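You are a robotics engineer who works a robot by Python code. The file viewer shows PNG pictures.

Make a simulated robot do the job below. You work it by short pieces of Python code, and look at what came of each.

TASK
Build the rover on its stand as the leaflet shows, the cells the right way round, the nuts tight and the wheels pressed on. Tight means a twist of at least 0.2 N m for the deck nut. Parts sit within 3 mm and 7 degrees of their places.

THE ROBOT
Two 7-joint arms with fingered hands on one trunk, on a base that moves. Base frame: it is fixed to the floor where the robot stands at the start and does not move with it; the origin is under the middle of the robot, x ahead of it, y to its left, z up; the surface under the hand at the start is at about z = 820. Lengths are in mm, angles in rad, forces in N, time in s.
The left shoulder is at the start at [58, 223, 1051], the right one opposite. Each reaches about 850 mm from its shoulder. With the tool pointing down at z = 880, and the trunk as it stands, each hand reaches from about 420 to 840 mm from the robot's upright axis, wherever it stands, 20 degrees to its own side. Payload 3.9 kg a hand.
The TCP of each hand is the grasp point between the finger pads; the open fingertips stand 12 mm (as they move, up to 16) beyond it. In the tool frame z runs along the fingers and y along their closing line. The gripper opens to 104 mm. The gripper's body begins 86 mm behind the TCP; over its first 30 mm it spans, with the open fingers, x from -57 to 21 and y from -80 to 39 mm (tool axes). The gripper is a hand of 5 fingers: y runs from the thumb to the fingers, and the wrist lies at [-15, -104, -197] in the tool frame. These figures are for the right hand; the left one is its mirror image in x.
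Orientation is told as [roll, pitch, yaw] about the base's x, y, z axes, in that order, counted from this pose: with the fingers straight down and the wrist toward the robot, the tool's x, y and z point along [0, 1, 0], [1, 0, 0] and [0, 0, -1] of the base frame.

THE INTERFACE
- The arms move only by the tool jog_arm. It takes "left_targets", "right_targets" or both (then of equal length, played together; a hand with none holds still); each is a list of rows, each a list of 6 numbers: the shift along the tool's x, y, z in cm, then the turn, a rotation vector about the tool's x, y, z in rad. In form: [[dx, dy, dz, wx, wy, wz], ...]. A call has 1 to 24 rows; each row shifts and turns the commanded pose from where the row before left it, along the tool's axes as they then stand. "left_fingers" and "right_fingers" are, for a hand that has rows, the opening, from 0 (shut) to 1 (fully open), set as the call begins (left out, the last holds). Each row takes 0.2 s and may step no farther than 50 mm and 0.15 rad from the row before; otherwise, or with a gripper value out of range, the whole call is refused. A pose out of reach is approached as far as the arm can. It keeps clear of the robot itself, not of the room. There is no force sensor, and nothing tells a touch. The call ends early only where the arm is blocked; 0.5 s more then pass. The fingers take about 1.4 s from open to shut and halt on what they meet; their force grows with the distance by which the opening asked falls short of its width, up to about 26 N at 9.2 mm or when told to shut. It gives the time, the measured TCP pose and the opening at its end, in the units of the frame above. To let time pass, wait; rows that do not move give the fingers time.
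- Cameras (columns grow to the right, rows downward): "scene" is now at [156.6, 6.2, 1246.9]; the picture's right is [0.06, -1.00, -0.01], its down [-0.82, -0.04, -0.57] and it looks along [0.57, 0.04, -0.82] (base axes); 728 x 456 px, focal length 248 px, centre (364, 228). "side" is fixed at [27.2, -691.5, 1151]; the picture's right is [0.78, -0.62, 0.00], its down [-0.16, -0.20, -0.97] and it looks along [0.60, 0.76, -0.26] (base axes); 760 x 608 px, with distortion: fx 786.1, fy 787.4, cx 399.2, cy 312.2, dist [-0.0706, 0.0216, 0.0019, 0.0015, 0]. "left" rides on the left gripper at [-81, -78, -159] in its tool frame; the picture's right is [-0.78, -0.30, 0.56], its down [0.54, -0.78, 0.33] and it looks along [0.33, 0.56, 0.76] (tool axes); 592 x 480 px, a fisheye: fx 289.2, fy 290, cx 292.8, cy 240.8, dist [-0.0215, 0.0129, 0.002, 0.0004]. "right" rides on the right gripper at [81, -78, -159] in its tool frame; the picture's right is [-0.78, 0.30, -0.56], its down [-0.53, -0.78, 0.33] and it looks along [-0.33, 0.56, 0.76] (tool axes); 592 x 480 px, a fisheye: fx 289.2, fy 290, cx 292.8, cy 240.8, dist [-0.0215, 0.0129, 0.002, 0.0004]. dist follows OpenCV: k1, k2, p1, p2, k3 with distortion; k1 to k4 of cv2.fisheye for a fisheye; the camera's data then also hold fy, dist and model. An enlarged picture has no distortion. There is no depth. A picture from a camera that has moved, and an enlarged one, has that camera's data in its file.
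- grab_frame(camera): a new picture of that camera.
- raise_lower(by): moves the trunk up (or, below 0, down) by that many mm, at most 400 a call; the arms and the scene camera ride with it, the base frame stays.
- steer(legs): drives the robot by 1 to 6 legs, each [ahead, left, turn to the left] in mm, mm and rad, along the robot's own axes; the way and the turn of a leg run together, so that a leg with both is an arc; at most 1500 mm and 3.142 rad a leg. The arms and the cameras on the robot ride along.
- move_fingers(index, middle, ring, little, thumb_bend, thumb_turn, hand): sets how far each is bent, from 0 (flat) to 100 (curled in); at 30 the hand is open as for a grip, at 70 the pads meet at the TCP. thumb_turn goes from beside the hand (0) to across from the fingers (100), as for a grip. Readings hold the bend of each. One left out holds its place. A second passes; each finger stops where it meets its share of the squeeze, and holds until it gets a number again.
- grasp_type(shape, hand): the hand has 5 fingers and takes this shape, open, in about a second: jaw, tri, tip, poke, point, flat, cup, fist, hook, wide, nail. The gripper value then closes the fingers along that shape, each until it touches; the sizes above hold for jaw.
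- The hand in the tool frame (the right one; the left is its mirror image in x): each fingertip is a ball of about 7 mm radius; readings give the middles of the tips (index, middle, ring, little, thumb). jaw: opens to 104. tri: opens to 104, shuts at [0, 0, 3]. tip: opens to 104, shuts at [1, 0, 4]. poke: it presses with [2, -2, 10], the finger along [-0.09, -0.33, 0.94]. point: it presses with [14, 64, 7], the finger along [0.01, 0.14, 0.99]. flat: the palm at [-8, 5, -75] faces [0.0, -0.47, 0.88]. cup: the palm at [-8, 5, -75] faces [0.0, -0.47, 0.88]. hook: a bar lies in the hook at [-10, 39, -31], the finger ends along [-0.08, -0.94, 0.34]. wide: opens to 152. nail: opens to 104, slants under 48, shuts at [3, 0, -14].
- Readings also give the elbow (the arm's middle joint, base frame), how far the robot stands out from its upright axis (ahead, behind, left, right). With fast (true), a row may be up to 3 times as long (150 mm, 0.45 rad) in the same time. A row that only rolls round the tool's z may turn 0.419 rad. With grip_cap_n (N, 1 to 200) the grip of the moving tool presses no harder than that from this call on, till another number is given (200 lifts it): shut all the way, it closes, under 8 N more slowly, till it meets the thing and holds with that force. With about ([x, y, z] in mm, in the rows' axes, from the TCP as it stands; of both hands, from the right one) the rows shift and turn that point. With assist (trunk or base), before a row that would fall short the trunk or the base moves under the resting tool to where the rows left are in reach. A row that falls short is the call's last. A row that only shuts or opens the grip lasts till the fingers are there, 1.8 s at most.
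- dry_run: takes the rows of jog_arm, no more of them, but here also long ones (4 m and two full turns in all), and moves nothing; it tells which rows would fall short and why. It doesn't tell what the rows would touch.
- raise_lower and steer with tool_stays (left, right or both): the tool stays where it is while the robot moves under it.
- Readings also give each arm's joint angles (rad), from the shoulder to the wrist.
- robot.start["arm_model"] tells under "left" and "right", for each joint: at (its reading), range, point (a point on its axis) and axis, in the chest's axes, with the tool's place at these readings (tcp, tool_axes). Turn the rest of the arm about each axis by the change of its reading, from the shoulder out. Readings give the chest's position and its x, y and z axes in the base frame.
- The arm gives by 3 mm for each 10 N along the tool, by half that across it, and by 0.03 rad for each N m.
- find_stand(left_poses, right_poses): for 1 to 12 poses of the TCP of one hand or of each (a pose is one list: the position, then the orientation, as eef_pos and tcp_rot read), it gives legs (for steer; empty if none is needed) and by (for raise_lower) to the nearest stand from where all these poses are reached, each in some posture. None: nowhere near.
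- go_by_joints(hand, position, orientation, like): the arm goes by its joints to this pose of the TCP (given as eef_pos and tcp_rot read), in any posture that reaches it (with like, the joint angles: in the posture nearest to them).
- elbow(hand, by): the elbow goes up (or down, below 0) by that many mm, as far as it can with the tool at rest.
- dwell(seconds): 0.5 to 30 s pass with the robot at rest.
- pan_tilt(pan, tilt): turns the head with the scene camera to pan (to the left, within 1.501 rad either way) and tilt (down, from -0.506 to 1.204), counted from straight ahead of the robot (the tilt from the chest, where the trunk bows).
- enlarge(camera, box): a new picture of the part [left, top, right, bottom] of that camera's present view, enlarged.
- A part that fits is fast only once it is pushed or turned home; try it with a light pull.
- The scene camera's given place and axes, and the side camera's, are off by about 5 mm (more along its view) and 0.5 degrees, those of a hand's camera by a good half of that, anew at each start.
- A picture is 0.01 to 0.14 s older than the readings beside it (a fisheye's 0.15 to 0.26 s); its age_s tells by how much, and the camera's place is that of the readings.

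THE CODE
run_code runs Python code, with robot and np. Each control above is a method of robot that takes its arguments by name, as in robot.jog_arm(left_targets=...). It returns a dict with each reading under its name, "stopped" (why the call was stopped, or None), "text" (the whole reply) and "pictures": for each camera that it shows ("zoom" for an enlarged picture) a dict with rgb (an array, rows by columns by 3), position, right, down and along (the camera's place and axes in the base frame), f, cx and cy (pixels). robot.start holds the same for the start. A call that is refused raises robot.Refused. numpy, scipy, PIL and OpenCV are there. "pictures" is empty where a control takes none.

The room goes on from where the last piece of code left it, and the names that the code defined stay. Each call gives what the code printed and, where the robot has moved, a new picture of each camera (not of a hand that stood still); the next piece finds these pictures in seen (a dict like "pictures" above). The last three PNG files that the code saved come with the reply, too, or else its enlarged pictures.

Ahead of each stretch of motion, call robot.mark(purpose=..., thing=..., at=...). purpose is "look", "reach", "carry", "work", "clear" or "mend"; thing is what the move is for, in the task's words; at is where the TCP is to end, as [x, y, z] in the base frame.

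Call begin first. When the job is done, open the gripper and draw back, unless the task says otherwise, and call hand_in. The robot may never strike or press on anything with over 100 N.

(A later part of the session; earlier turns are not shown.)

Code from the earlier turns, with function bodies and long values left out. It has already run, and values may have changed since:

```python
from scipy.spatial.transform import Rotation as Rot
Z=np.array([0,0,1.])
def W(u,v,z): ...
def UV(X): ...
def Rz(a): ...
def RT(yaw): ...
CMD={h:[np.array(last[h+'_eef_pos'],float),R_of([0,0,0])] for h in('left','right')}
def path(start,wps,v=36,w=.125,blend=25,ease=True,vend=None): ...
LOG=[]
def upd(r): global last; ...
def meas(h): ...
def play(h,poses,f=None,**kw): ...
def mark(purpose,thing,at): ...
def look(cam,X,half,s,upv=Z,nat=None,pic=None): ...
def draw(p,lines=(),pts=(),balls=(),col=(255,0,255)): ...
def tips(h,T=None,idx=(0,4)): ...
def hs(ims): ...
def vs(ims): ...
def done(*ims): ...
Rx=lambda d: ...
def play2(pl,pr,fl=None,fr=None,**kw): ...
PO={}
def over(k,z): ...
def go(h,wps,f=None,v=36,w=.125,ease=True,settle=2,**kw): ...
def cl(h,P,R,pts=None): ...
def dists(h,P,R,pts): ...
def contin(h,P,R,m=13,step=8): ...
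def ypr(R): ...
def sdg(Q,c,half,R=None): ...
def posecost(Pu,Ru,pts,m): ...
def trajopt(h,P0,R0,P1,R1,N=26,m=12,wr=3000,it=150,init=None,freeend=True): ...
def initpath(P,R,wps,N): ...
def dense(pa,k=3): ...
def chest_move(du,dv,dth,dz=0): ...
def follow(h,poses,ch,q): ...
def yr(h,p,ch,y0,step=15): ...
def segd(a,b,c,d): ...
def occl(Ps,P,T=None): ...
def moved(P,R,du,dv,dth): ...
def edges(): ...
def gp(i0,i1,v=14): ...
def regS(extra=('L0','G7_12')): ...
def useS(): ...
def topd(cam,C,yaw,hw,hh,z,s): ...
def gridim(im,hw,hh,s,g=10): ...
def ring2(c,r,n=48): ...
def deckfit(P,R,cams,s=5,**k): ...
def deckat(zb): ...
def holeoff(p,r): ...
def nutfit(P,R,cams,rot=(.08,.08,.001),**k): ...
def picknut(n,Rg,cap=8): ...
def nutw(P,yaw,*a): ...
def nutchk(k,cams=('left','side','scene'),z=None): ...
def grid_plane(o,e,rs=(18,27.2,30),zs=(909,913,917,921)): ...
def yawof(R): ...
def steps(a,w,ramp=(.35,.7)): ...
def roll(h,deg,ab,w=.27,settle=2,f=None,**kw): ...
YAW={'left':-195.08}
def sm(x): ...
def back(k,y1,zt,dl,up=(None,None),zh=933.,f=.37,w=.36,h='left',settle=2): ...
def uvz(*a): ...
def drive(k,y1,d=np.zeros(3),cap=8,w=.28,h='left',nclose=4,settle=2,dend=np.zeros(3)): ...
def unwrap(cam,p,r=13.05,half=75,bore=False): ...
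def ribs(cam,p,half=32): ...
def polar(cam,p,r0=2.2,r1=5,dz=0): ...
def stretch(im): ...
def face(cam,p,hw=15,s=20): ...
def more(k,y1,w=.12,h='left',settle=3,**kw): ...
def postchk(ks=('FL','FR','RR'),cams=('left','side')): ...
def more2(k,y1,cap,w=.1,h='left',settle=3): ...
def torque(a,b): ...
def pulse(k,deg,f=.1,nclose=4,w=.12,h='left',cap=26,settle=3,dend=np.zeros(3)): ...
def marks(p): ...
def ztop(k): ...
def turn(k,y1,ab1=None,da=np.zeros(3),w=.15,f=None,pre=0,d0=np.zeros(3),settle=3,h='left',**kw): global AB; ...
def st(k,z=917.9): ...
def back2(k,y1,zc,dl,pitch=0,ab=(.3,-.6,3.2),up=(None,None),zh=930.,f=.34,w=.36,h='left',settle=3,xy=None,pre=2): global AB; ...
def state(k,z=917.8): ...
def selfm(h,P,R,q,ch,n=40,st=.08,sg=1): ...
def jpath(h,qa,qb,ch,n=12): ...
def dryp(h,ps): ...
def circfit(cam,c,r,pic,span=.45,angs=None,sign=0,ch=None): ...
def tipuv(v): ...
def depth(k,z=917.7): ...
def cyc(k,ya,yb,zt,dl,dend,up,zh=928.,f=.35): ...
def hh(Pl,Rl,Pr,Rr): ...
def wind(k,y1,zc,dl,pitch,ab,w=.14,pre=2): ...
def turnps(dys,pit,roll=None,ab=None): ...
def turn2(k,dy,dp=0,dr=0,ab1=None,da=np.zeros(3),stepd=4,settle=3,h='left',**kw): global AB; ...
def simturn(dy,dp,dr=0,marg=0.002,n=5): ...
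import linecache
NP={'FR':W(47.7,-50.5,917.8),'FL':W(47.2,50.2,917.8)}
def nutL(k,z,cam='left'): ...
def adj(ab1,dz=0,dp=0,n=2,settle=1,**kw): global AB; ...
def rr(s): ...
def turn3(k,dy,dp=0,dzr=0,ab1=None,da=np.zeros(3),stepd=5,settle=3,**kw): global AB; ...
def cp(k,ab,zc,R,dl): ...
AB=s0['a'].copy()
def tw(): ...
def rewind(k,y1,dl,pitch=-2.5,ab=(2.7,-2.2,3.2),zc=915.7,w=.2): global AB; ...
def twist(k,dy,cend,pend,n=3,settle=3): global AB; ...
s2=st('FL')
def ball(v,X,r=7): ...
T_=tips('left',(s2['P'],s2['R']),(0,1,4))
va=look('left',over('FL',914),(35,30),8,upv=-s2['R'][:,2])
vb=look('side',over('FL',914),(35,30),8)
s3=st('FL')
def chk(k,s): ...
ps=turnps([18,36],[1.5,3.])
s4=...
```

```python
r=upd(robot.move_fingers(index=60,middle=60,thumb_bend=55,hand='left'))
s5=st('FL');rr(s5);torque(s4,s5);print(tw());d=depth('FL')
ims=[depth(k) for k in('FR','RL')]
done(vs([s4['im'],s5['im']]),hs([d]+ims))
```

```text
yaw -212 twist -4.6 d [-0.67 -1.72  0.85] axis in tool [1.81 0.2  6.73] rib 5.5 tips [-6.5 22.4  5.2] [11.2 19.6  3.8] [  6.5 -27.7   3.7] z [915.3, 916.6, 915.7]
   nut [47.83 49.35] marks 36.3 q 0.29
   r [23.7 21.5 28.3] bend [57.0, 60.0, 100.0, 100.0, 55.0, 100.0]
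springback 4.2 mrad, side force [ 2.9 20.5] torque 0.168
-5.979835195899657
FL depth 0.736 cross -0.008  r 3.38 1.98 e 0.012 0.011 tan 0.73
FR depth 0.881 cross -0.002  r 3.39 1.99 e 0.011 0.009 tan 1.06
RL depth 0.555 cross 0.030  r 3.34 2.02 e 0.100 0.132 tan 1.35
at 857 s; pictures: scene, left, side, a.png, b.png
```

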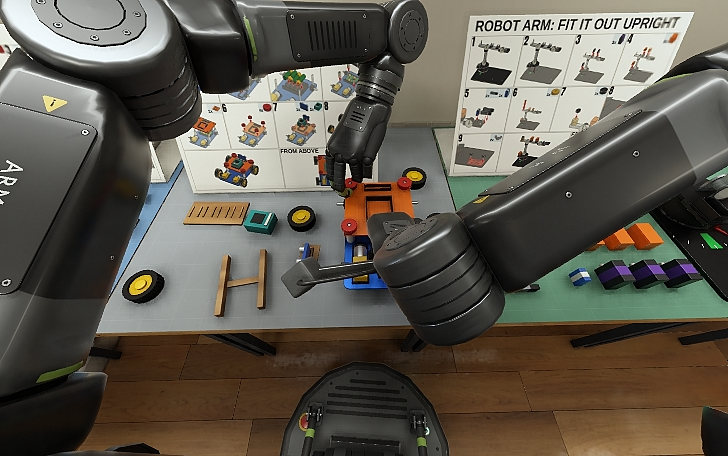

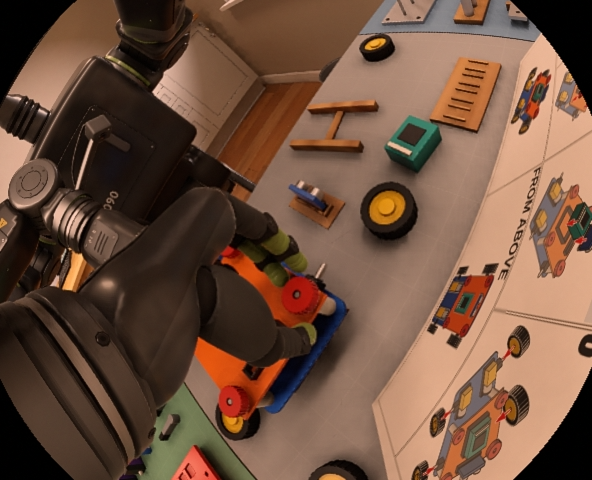

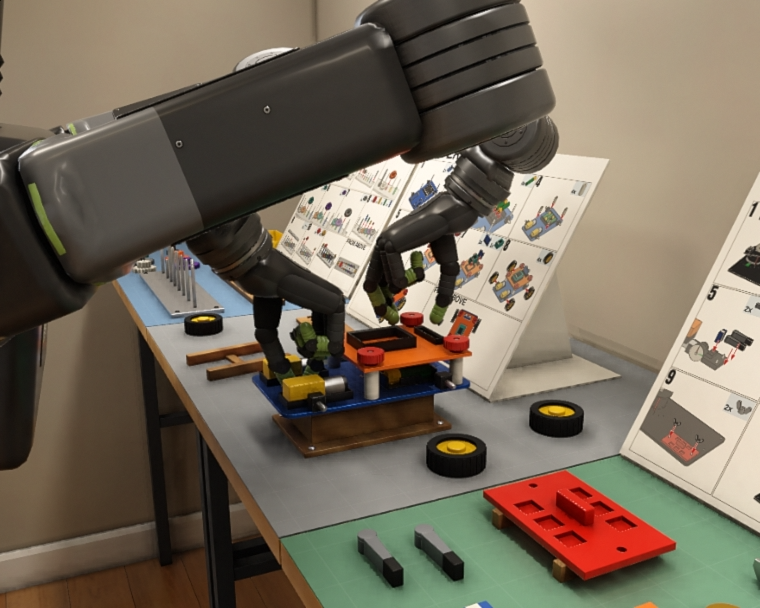

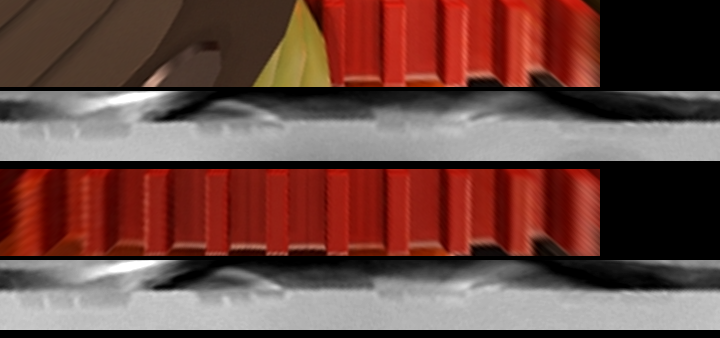

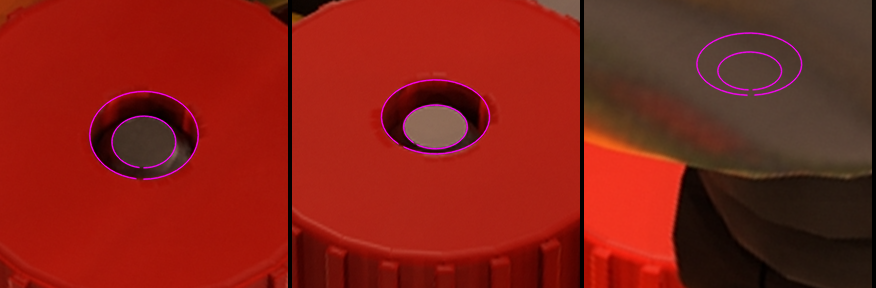

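```python
p=nutL('FR',917.8);print(UV(p));NP['FR']=p.copy();PO['FR']=p[:2].copy() if len(PO['FR'])==2 else p.copy()
c0,R0=CMD['left'];dl=uvz(-.3,-3.0,.8);R1=RT(-122)@Rx(-2.5)
g=cp('FR',(2.4,-1.8,3.2),915.8,R1,dl)
ps=path(CMD['left'],[(c0+14*Z,Rz(.1)@R0,8),(g+16*Z,R1,30),(g+7*Z,R1,7),(g,R1,4)],w=.14)
t=dryp('left',ps);print(t,len(ps),min(hh(p,R,*meas('right'))[0] for p,R in ps))
if 'every' in t:
    mark('reach','deck nut, front right',over('FR',919))
    play('left',ps[:-3]);YAW['left']=-122
    r=upd(robot.move_fingers(index=60,middle=60,thumb_bend=55,thumb_turn=100,hand='left'))
    s0=st('FR');rr(s0);done(s0['im'],look('left',over('FR',912),(35,25),7)['rgb'])
```

```text
[ 47.15 -51.03 917.8 ]
every row is in reach 17 70.1
left t 860.1 cmd [ 44.53 -48.16 928.72] meas-cmd [-2.91 -1.2  -0.82] rot(mrad) [3.8 1.1 0.4] w 34.0 q [ 1.98  0.27 -1.72  1.32  2.43 -1.22 -1.14]
yaw -122 twist -1.9 d [ 0.11 -1.53  0.79] axis in tool [ 2.8  -0.94 16.18] rib 1.8 tips [-5.6 19.9  4.3] [11.2 19.6  3.8] [ -0.5 -28.2   3.2] z [926.1, 926.5, 925.1]
   nut [ 47.1  -50.95] marks 62.2 q 0.60
   r [22.  21.7 28. ] bend [60.0, 60.0, 100.0, 100.0, 55.0, 100.0]
at 861 s; pictures: scene, left, side, a.png, b.png
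```

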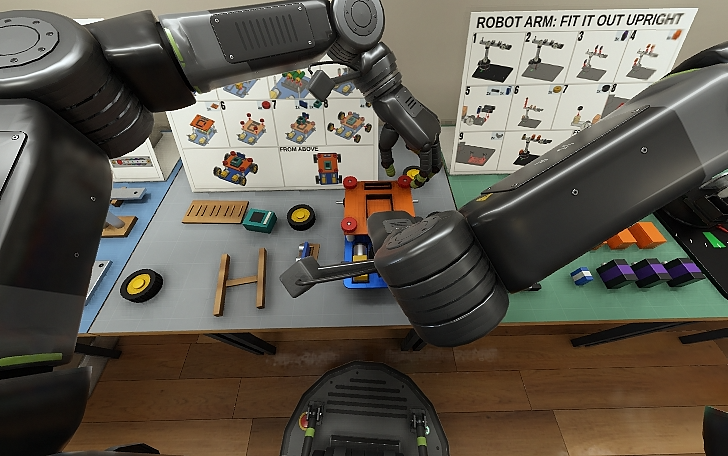

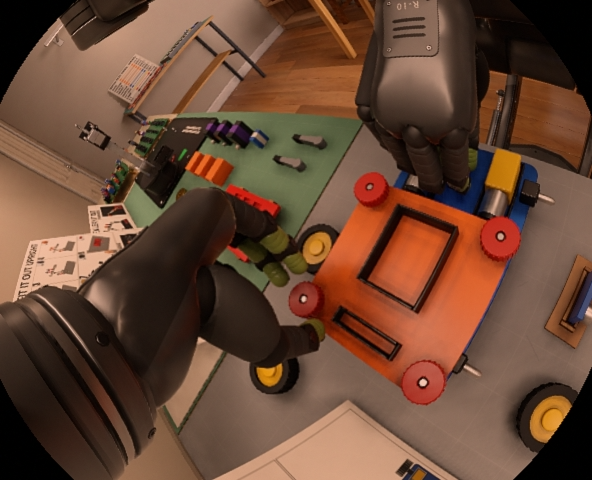

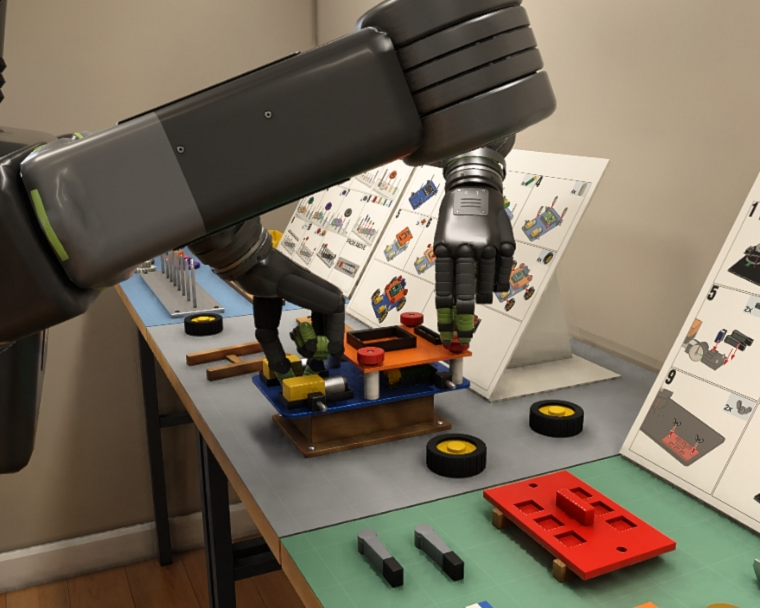

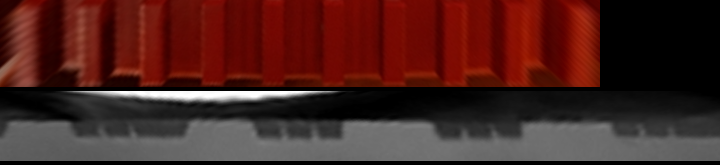

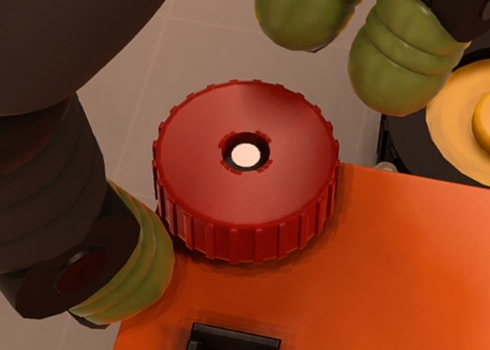

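```python
c0,R0=CMD['left'];g=c0+R0[:,1]*.2;g[2]=918.6
mark('work','deck nut, front right',over('FR',919))
go('left',[(g,R0,4)],settle=1)
r=upd(robot.move_fingers(index=66,middle=66,thumb_bend=66,thumb_turn=100,hand='left'))
s1=st('FR');rr(s1)
done(vs([s0['im'],s1['im']]),chk('FR',s1))
```

```text
left t 862.4 cmd [ 44.43 -48.33 918.6 ] meas-cmd [-1.8  -0.92 -0.2 ] rot(mrad) [ 3.8  1.1 -1.6] w 33.7 q [ 1.96  0.28 -1.72  1.33  2.42 -1.21 -1.15]
yaw -122 twist -1.3 d [-0.44 -0.3   1.31] axis in tool [3.82 0.09 6.62] rib 8.4 tips [-6.  12.6  4.5] [10.1 15.7  5.6] [ -0.3 -17.5   5.3] z [916.0, 915.0, 913.9]
   nut [ 47.01 -50.96] marks 62.1 q 0.59
   r [15.8 16.8 18.1] bend [65.0, 62.0, 100.0, 100.0, 68.0, 100.0]
at 864 s; pictures: scene, left, side, a.png, b.png
```

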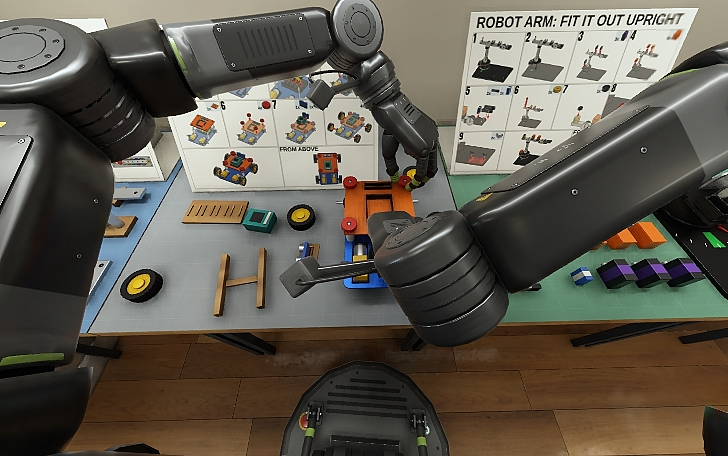

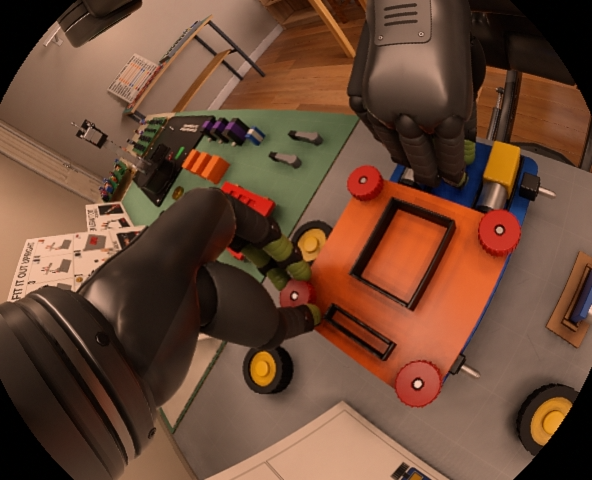

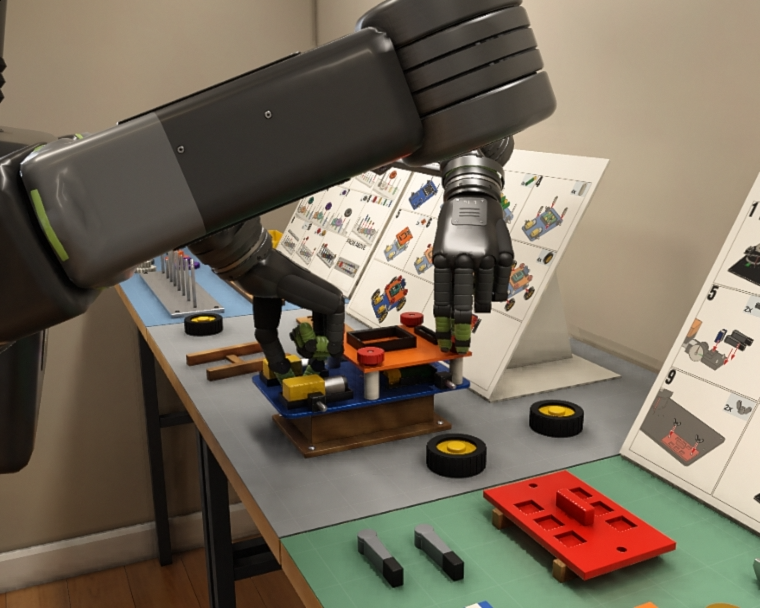

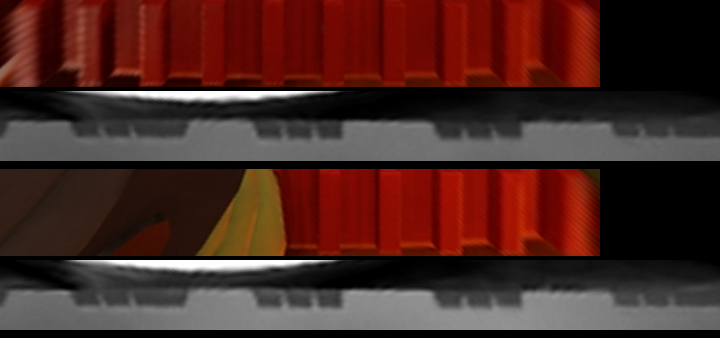

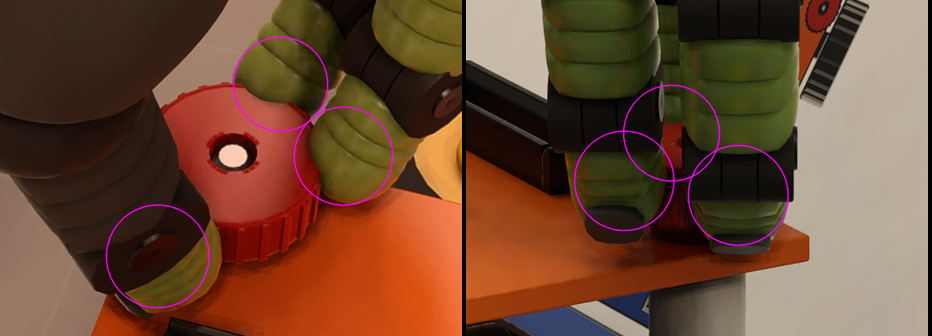

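```python
AB=np.array([2.8,-.7,3.2])
twist('FR',52,W(47.0,-45.9,918.6),-2.)
s2=st('FR');rr(s2);print(tw())
done(vs([s1['im'],s2['im']]),chk('FR',s2))
```

```text
[array([ 45.4, -47.1, 918.6]), array([ 46.2, -46.3, 918.6]), array([ 47. , -45.9, 918.6])]
left t 865.5 cmd [ 47.  -45.9 918.6] meas-cmd [-4.59 -3.29 -0.2 ] rot(mrad) [-0.2  2.1 -2.1] w 18.4 q [ 1.91 -0.09 -1.69  0.78  2.4  -1.92 -1.98]
yaw -174 twist -2.2 d [-2.38 -3.65  0.35] axis in tool [ 0.46 -3.33  5.53] rib 2.5 tips [-7.1 11.6  3.5] [ 9.9 10.9  4. ] [ 14.2 -11.7  -1. ] z [915.9, 915.4, 919.5]
   nut [ 47.77 -49.69] marks 28.8 q 0.47
   r [16.7 17.  16.2] bend [66.0, 67.0, 100.0, 100.0, 63.0, 100.0]
-2.126066672367986
at 865 s; pictures: scene, right, left, side, a.png, b.png
```

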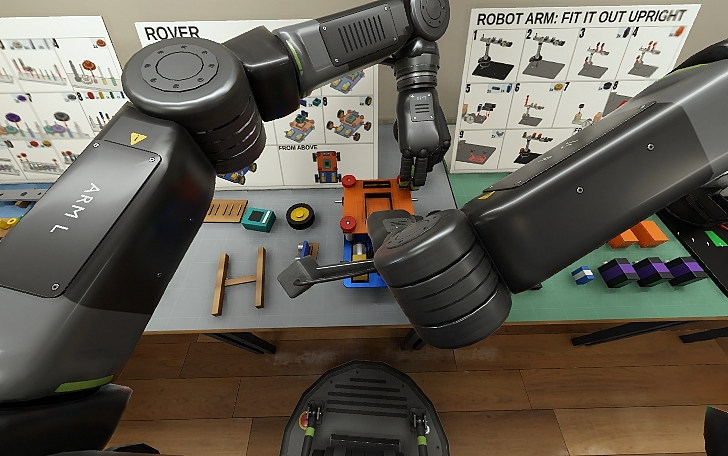

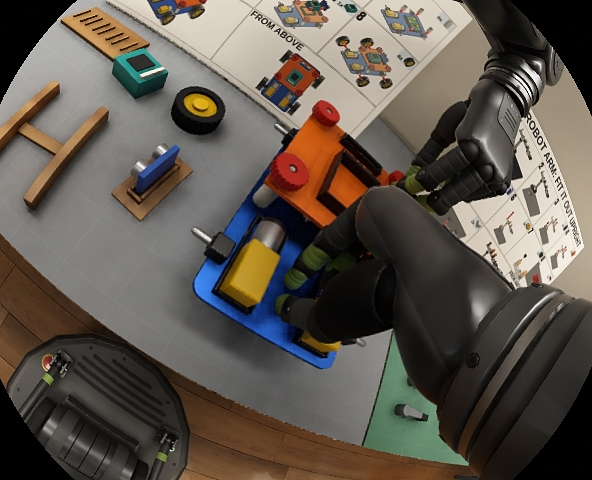

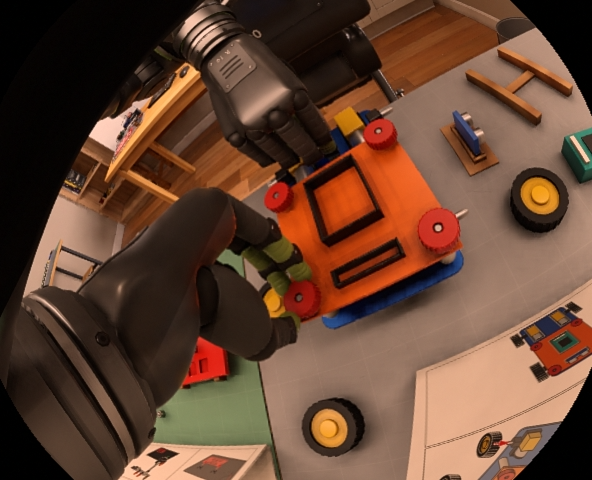

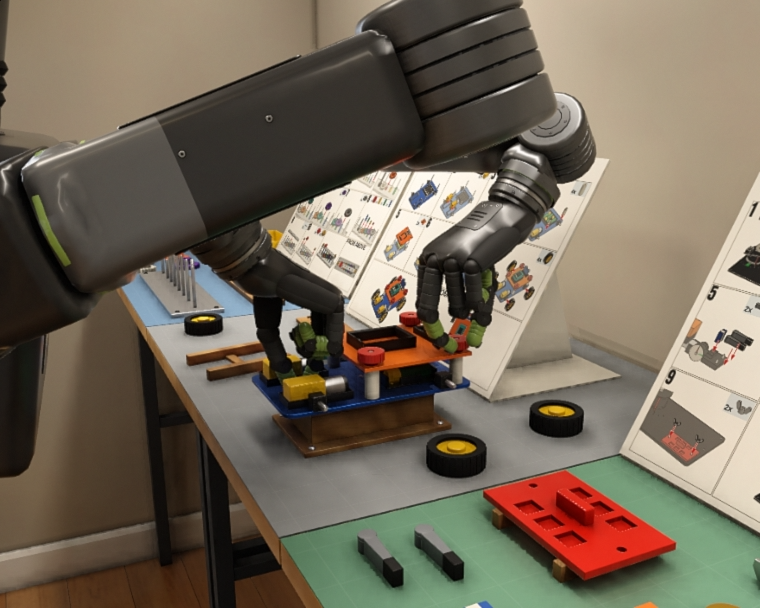

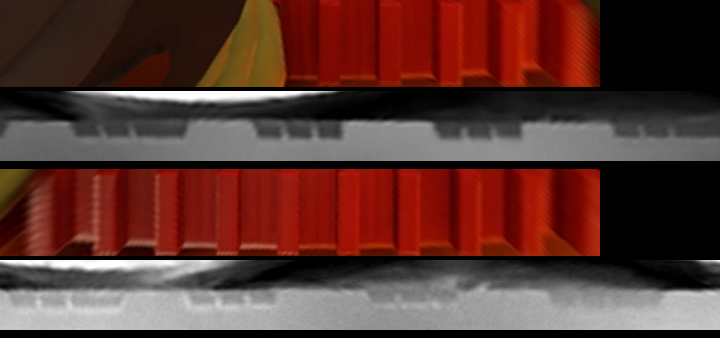

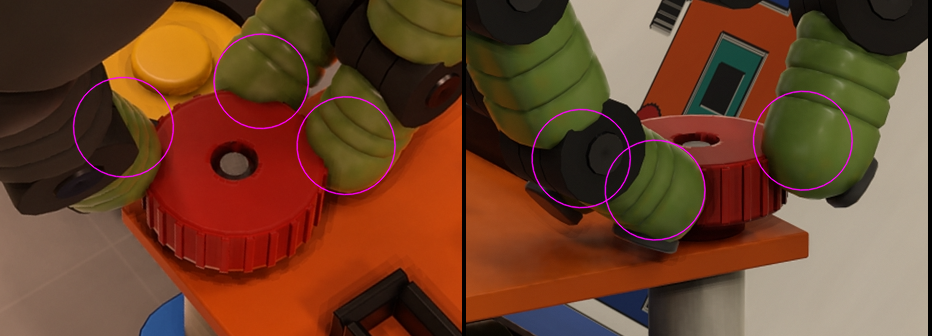

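```python
r=upd(robot.move_fingers(index=59,middle=59,thumb_bend=52,thumb_turn=100,hand='left'))
s3=st('FR');rr(s3);torque(s2,s3);d=depth('FR')
done(vs([s2['im'],s3['im']]),hs([chk('FR',s3),d]))
```

```text
yaw -174 twist -0.4 d [-1.16 -2.04  0.5 ] axis in tool [ 2.18 -1.82  5.73] rib 2.1 tips [-4.9 20.6  3.6] [11.4 21.2  4.7] [  1.  -31.8   2.6] z [916.2, 915.1, 915.4]
   nut [ 47.68 -49.92] marks 31.4 q 0.48
   r [23.4 24.8 30.1] bend [59.0, 60.0, 100.0, 100.0, 55.0, 100.0]
springback -1.9 mrad, side force [ -8.1 -10.7] torque -0.027
FR depth 0.750 cross -0.003  r 3.36 1.98 e 0.016 0.010 tan 0.74
at 867 s; pictures: scene, right, left, side, a.png, b.png
```

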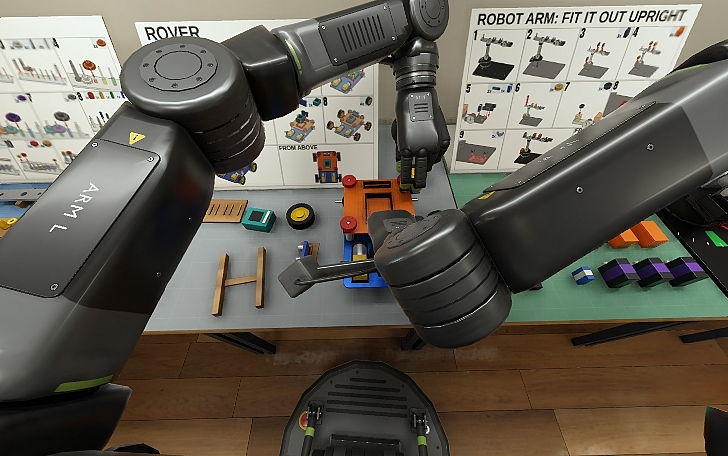

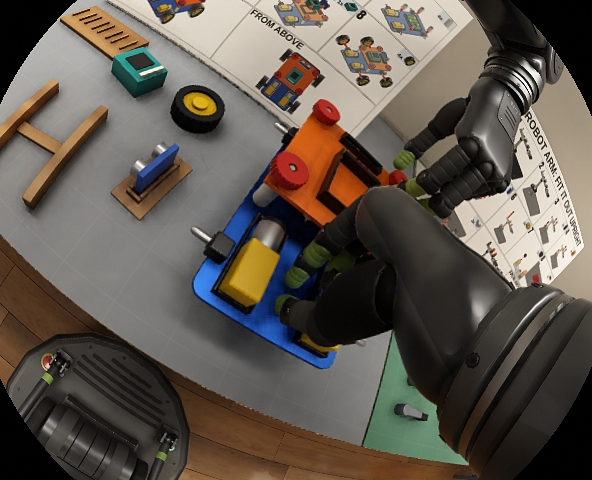

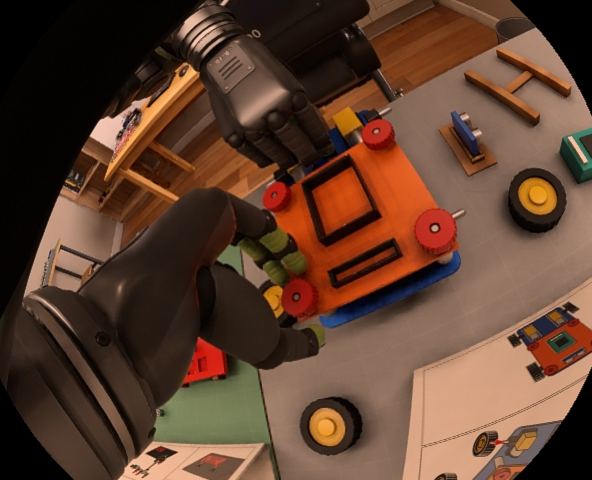

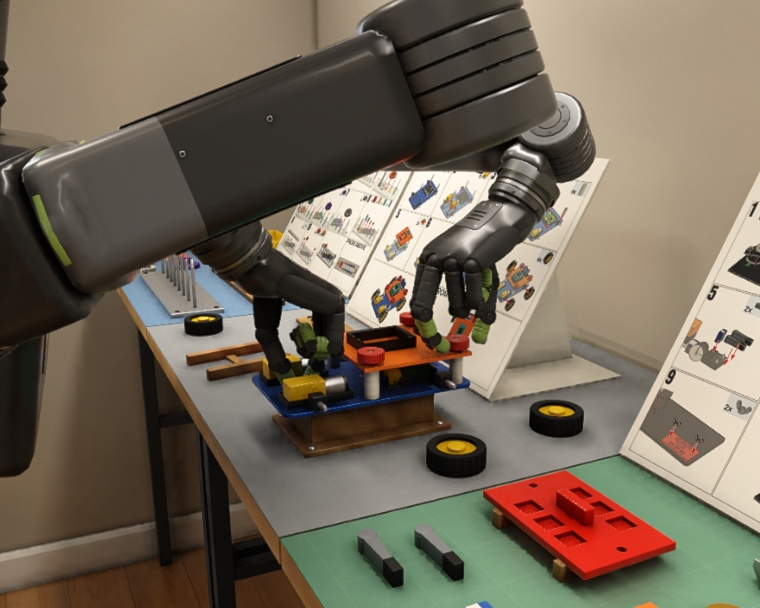

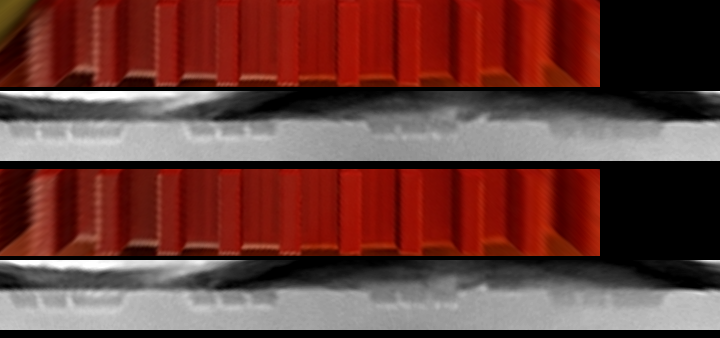

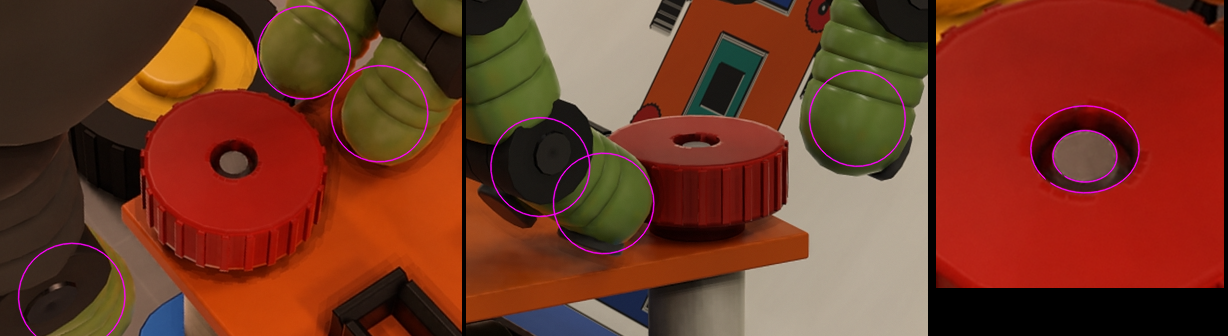

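```python
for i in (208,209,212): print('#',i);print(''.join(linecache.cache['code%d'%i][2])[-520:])
for j,(h,c,m) in enumerate(LOG):
    p=UV(c[0])
    if h=='left' and p[0]<-30 and abs(abs(p[1])-50)<12 and p[2]<926:
        e=Rot.from_matrix(m[1]@c[1].T).as_rotvec()*1000
        print(j,'RL' if p[1]>0 else 'RR','yaw %4.0f'%yawof(c[1]),'pitch %4.1f'%Rot.from_matrix(RT(yawof(c[1])).T@c[1]).as_rotvec(degrees=True)[0],p.round(1),(UV(m[0])-p).round(1),'tw %.1f'%e[2])
done()
```

```text
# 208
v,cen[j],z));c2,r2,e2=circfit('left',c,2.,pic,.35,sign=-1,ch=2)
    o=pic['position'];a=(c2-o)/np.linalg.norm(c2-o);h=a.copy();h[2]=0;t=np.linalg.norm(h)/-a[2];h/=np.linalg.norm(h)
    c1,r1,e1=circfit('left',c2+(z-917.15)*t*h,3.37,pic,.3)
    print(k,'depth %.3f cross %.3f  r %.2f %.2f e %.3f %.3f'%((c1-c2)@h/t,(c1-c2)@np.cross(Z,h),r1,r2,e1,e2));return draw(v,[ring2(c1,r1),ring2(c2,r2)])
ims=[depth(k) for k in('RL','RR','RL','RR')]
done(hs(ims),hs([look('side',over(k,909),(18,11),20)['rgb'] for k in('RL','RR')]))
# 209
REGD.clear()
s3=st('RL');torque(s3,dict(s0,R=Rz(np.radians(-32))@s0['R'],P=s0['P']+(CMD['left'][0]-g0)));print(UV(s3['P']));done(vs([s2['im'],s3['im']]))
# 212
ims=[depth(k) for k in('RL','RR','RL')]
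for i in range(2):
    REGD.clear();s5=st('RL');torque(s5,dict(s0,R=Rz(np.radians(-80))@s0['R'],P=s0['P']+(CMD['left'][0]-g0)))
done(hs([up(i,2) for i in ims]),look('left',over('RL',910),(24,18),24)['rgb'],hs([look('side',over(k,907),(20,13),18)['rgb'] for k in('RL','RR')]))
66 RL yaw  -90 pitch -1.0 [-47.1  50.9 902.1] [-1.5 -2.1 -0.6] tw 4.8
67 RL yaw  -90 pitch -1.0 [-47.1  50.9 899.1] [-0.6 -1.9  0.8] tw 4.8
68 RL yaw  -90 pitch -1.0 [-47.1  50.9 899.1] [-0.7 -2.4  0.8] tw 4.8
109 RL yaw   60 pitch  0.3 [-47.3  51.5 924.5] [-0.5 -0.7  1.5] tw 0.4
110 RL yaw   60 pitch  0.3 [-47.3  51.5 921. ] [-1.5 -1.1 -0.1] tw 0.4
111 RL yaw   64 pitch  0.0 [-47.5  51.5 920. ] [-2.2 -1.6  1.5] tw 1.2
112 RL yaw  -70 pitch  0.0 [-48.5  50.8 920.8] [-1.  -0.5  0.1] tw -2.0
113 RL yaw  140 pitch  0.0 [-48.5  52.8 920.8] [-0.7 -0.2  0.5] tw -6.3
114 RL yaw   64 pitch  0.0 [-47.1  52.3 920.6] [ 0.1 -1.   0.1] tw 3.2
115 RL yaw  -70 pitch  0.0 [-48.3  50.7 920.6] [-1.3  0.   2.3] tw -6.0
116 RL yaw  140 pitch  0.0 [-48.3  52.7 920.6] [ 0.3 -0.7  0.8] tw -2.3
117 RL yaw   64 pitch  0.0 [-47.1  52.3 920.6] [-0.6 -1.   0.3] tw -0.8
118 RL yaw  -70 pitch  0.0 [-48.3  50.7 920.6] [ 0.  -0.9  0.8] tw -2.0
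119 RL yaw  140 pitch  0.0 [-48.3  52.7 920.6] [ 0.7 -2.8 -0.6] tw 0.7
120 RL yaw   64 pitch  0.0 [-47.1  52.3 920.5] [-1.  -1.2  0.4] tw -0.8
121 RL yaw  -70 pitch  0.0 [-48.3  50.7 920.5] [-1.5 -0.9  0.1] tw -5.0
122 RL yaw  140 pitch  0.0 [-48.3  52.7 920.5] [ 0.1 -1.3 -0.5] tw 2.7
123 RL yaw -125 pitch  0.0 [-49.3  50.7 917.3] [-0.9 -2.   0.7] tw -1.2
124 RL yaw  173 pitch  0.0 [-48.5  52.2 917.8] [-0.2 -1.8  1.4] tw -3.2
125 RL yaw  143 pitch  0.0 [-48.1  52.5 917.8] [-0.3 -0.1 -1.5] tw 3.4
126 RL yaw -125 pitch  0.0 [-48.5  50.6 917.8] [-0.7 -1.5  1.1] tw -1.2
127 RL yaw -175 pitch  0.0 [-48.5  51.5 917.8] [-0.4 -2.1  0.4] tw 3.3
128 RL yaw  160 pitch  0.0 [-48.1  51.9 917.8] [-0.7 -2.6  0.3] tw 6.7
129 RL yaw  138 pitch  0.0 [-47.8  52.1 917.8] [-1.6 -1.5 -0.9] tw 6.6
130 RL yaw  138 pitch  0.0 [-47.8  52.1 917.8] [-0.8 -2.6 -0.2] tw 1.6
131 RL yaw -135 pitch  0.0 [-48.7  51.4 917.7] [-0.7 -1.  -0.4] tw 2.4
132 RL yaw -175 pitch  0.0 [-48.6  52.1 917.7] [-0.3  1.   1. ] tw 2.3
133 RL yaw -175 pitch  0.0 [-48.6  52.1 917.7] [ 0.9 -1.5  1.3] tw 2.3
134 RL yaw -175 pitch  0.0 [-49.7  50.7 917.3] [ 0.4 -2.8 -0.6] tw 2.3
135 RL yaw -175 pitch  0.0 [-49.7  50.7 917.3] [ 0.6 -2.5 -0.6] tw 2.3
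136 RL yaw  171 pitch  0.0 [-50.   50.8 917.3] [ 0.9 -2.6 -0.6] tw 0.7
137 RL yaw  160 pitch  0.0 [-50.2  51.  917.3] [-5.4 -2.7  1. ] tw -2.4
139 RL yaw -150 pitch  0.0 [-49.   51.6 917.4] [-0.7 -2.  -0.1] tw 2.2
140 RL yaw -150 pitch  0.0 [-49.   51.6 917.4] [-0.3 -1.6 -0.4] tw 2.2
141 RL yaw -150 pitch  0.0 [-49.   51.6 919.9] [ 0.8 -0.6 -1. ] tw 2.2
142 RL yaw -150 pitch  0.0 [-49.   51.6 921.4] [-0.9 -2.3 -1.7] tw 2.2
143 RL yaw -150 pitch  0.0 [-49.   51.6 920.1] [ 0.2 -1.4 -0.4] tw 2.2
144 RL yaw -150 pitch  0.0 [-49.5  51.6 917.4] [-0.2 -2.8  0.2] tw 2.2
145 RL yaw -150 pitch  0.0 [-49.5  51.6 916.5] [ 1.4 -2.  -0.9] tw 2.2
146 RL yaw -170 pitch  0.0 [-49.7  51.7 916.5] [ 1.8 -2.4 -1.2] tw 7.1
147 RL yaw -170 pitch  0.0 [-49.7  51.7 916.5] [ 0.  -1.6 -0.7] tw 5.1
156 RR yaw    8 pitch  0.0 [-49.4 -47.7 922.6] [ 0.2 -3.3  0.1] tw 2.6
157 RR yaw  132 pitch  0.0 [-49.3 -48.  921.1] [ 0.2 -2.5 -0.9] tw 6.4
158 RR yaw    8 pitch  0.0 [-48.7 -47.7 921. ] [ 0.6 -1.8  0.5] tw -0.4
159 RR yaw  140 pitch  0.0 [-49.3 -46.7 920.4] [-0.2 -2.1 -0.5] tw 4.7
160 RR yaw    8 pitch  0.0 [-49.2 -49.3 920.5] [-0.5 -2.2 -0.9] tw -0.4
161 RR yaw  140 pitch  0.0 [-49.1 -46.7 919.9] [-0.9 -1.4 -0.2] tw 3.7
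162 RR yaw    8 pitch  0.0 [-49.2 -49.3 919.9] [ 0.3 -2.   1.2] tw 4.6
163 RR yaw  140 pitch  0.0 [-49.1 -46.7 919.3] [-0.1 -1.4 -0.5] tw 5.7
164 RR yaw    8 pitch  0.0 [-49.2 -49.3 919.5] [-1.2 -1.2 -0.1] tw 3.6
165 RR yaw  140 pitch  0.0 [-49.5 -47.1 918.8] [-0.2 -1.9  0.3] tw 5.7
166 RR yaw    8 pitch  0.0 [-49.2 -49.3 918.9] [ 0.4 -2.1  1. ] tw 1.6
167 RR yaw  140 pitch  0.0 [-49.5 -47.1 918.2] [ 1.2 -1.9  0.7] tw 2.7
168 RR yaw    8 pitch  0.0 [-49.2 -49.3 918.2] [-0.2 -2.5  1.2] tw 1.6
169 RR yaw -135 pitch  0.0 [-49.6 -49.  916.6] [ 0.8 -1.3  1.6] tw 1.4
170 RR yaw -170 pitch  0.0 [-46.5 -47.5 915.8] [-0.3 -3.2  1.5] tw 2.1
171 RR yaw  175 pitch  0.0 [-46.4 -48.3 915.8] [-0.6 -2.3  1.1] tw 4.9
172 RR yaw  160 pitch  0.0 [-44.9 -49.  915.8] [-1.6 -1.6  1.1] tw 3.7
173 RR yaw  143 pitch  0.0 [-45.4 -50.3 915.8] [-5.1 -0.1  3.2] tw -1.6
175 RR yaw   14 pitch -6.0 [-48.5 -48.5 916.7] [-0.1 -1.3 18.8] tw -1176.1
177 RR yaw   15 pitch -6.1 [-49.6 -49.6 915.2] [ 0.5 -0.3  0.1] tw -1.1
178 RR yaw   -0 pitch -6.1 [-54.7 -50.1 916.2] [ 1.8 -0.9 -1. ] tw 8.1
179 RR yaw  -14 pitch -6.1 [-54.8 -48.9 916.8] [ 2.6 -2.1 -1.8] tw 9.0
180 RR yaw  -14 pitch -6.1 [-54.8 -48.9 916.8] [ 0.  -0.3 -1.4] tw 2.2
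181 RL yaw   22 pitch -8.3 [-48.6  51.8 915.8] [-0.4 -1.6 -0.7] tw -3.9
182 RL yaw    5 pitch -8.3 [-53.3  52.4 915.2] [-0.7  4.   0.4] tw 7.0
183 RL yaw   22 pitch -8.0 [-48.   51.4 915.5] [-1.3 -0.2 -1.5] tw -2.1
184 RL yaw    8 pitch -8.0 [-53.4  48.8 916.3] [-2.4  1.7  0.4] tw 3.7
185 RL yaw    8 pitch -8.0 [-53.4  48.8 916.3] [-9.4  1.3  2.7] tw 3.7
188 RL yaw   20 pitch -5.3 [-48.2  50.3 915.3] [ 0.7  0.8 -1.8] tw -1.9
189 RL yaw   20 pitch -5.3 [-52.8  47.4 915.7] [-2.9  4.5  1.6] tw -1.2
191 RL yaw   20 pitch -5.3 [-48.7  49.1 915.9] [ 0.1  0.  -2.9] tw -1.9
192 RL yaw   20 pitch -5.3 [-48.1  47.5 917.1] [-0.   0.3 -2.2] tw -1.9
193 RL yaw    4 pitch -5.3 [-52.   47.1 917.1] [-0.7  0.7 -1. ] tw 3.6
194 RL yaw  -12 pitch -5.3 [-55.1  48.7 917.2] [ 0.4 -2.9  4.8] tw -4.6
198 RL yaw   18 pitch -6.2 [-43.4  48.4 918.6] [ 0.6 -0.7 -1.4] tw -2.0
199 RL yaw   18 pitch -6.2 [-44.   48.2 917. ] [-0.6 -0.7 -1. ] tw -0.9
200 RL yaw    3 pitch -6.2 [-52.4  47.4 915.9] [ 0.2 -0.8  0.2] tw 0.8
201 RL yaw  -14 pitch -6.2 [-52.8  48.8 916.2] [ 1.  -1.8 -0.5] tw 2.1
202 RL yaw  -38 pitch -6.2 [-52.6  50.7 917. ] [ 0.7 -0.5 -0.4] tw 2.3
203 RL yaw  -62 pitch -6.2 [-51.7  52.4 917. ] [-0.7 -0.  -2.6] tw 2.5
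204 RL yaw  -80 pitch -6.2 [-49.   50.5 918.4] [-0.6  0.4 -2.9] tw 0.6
at 867 s; pictures: a.png
```

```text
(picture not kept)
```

```python
mark('work','deck nut, front right',over('FR',919))
r=upd(robot.move_fingers(index=51,middle=61,hand='left'))
c0,R0=CMD['left'];a=s3['a']
def sh(x,y,dz=0): return (c0-R0[:,0]*(x-a[0])-R0[:,1]*(y-a[1])+dz*Z,R0)
pl=[sh(5,-1.5),sh(6,2),sh(6,5.5),sh(6,8.5),sh(7.5,9),sh(9.5,9),sh(11.5,9),sh(13.5,9)]
play2(pl+[pl[-1]]*3,[(CMD['right'][0]-2.5*Z,CMD['right'][1])])
s4=st('FR');rr(s4)
done(vs([s3['im'],s4['im']]),chk('FR',s4))
```

```text
left t 869.9 cmd [ 56.57 -33.51 918.22] meas-cmd [-6.18 -3.84  0.48] rot(mrad) [-0.4  4.1 -9.1] w 47.7 q [ 1.9  -0.08 -1.68  0.75  2.38 -1.94 -2.01]
right t 869.9 cmd [-104.     0.   869.6] meas-cmd [ 0.18  1.86 12.3 ] rot(mrad) [ 12.8 -11.1  -0.6] w 8.3 q [ 2.13  0.31 -1.73  2.46  1.17 -1.53  2.05]
yaw -174 twist -4.3 d [-3.13 -5.25  1.35] axis in tool [10.3   6.26  6.52] rib 1.8 tips [-6.  31.5  4. ] [11.7 22.6  5. ] [  0.2 -31.4   2.8] z [916.7, 915.4, 915.6]
   nut [ 48.   -49.67] marks 29.9 q 0.59
   r [30.  16.3 39.1] bend [51.0, 57.0, 100.0, 100.0, 53.0, 100.0]
at 870 s; pictures: scene, left, side, a.png, b.png
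```

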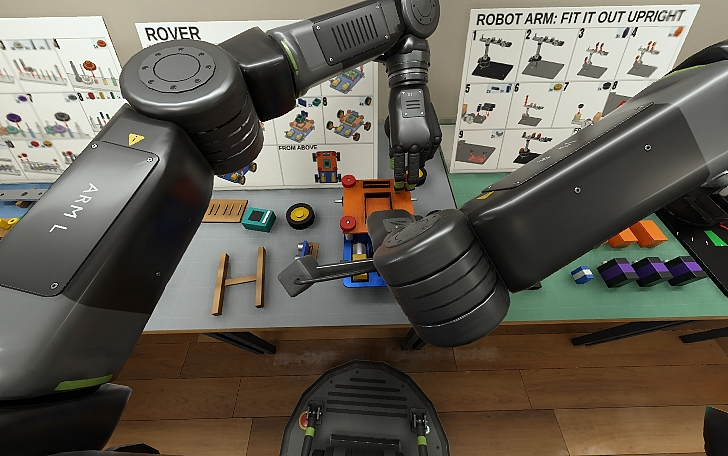

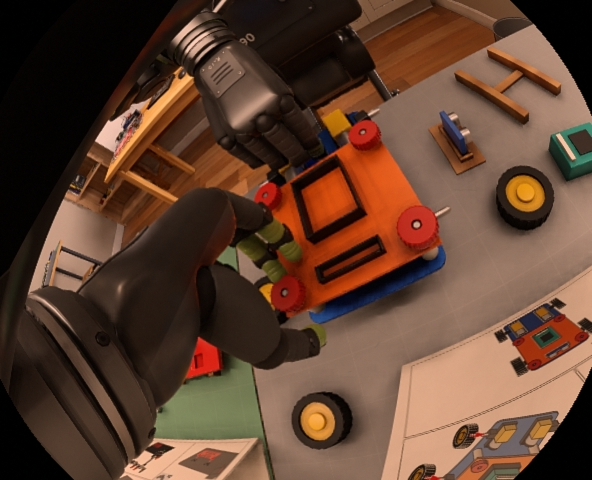

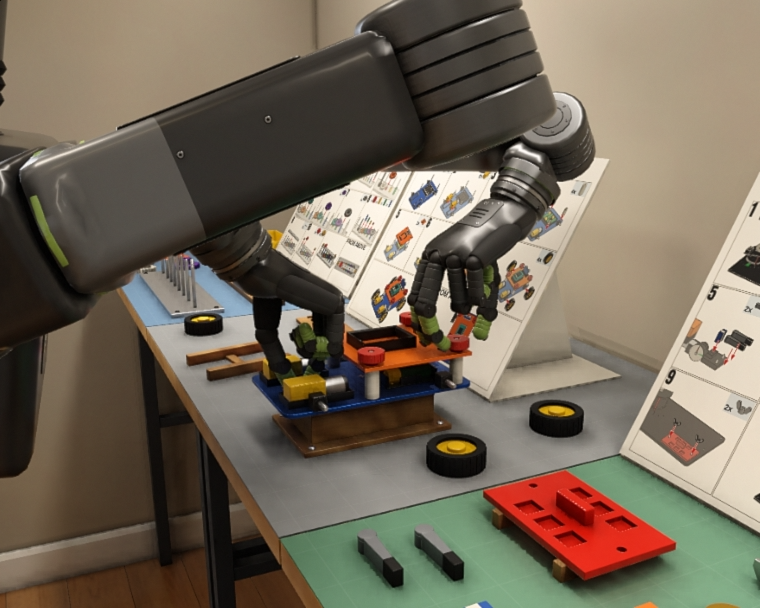

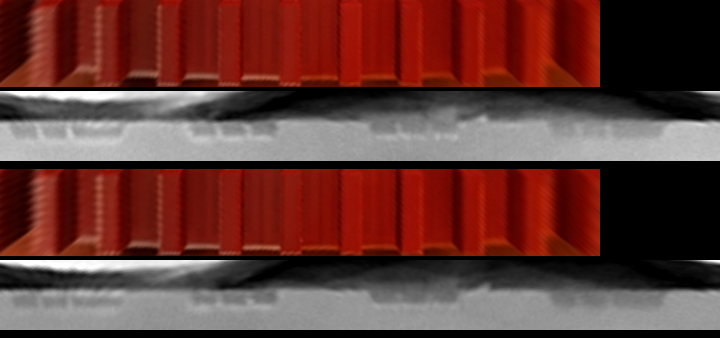

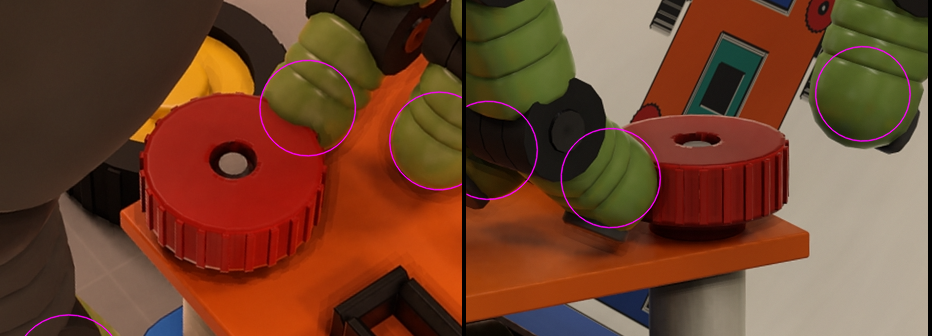

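```python
pl=[sh(13.5,11,-.1),sh(14.2,13,-.2),sh(15.5,13.5,-.2)]
play('left',pl+[pl[-1]]*3)
s5=st('FR');rr(s5)
done(vs([s4['im'],s5['im']]),chk('FR',s5))
```

```text
left t 871.2 cmd [ 60.83 -31.05 917.87] meas-cmd [-5.81 -5.5   1.43] rot(mrad) [-0.4  4.1 -7.1] w 47.7 q [ 1.9  -0.08 -1.68  0.73  2.38 -1.96 -2.02]
yaw -174 twist -4.0 d [-4.28 -5.89  2.12] axis in tool [11.82  9.5   7.08] rib 1.6 tips [-6.  31.5  4. ] [12.6 27.   6.8] [  0.2 -31.4   2.8] z [917.2, 914.3, 916.0]
   nut [ 48.03 -49.69] marks 30.2 q 0.61
   r [28.2 17.5 42.7] bend [51.0, 54.0, 100.0, 100.0, 53.0, 100.0]
at 871 s; pictures: scene, left, side, a.png, b.png
```

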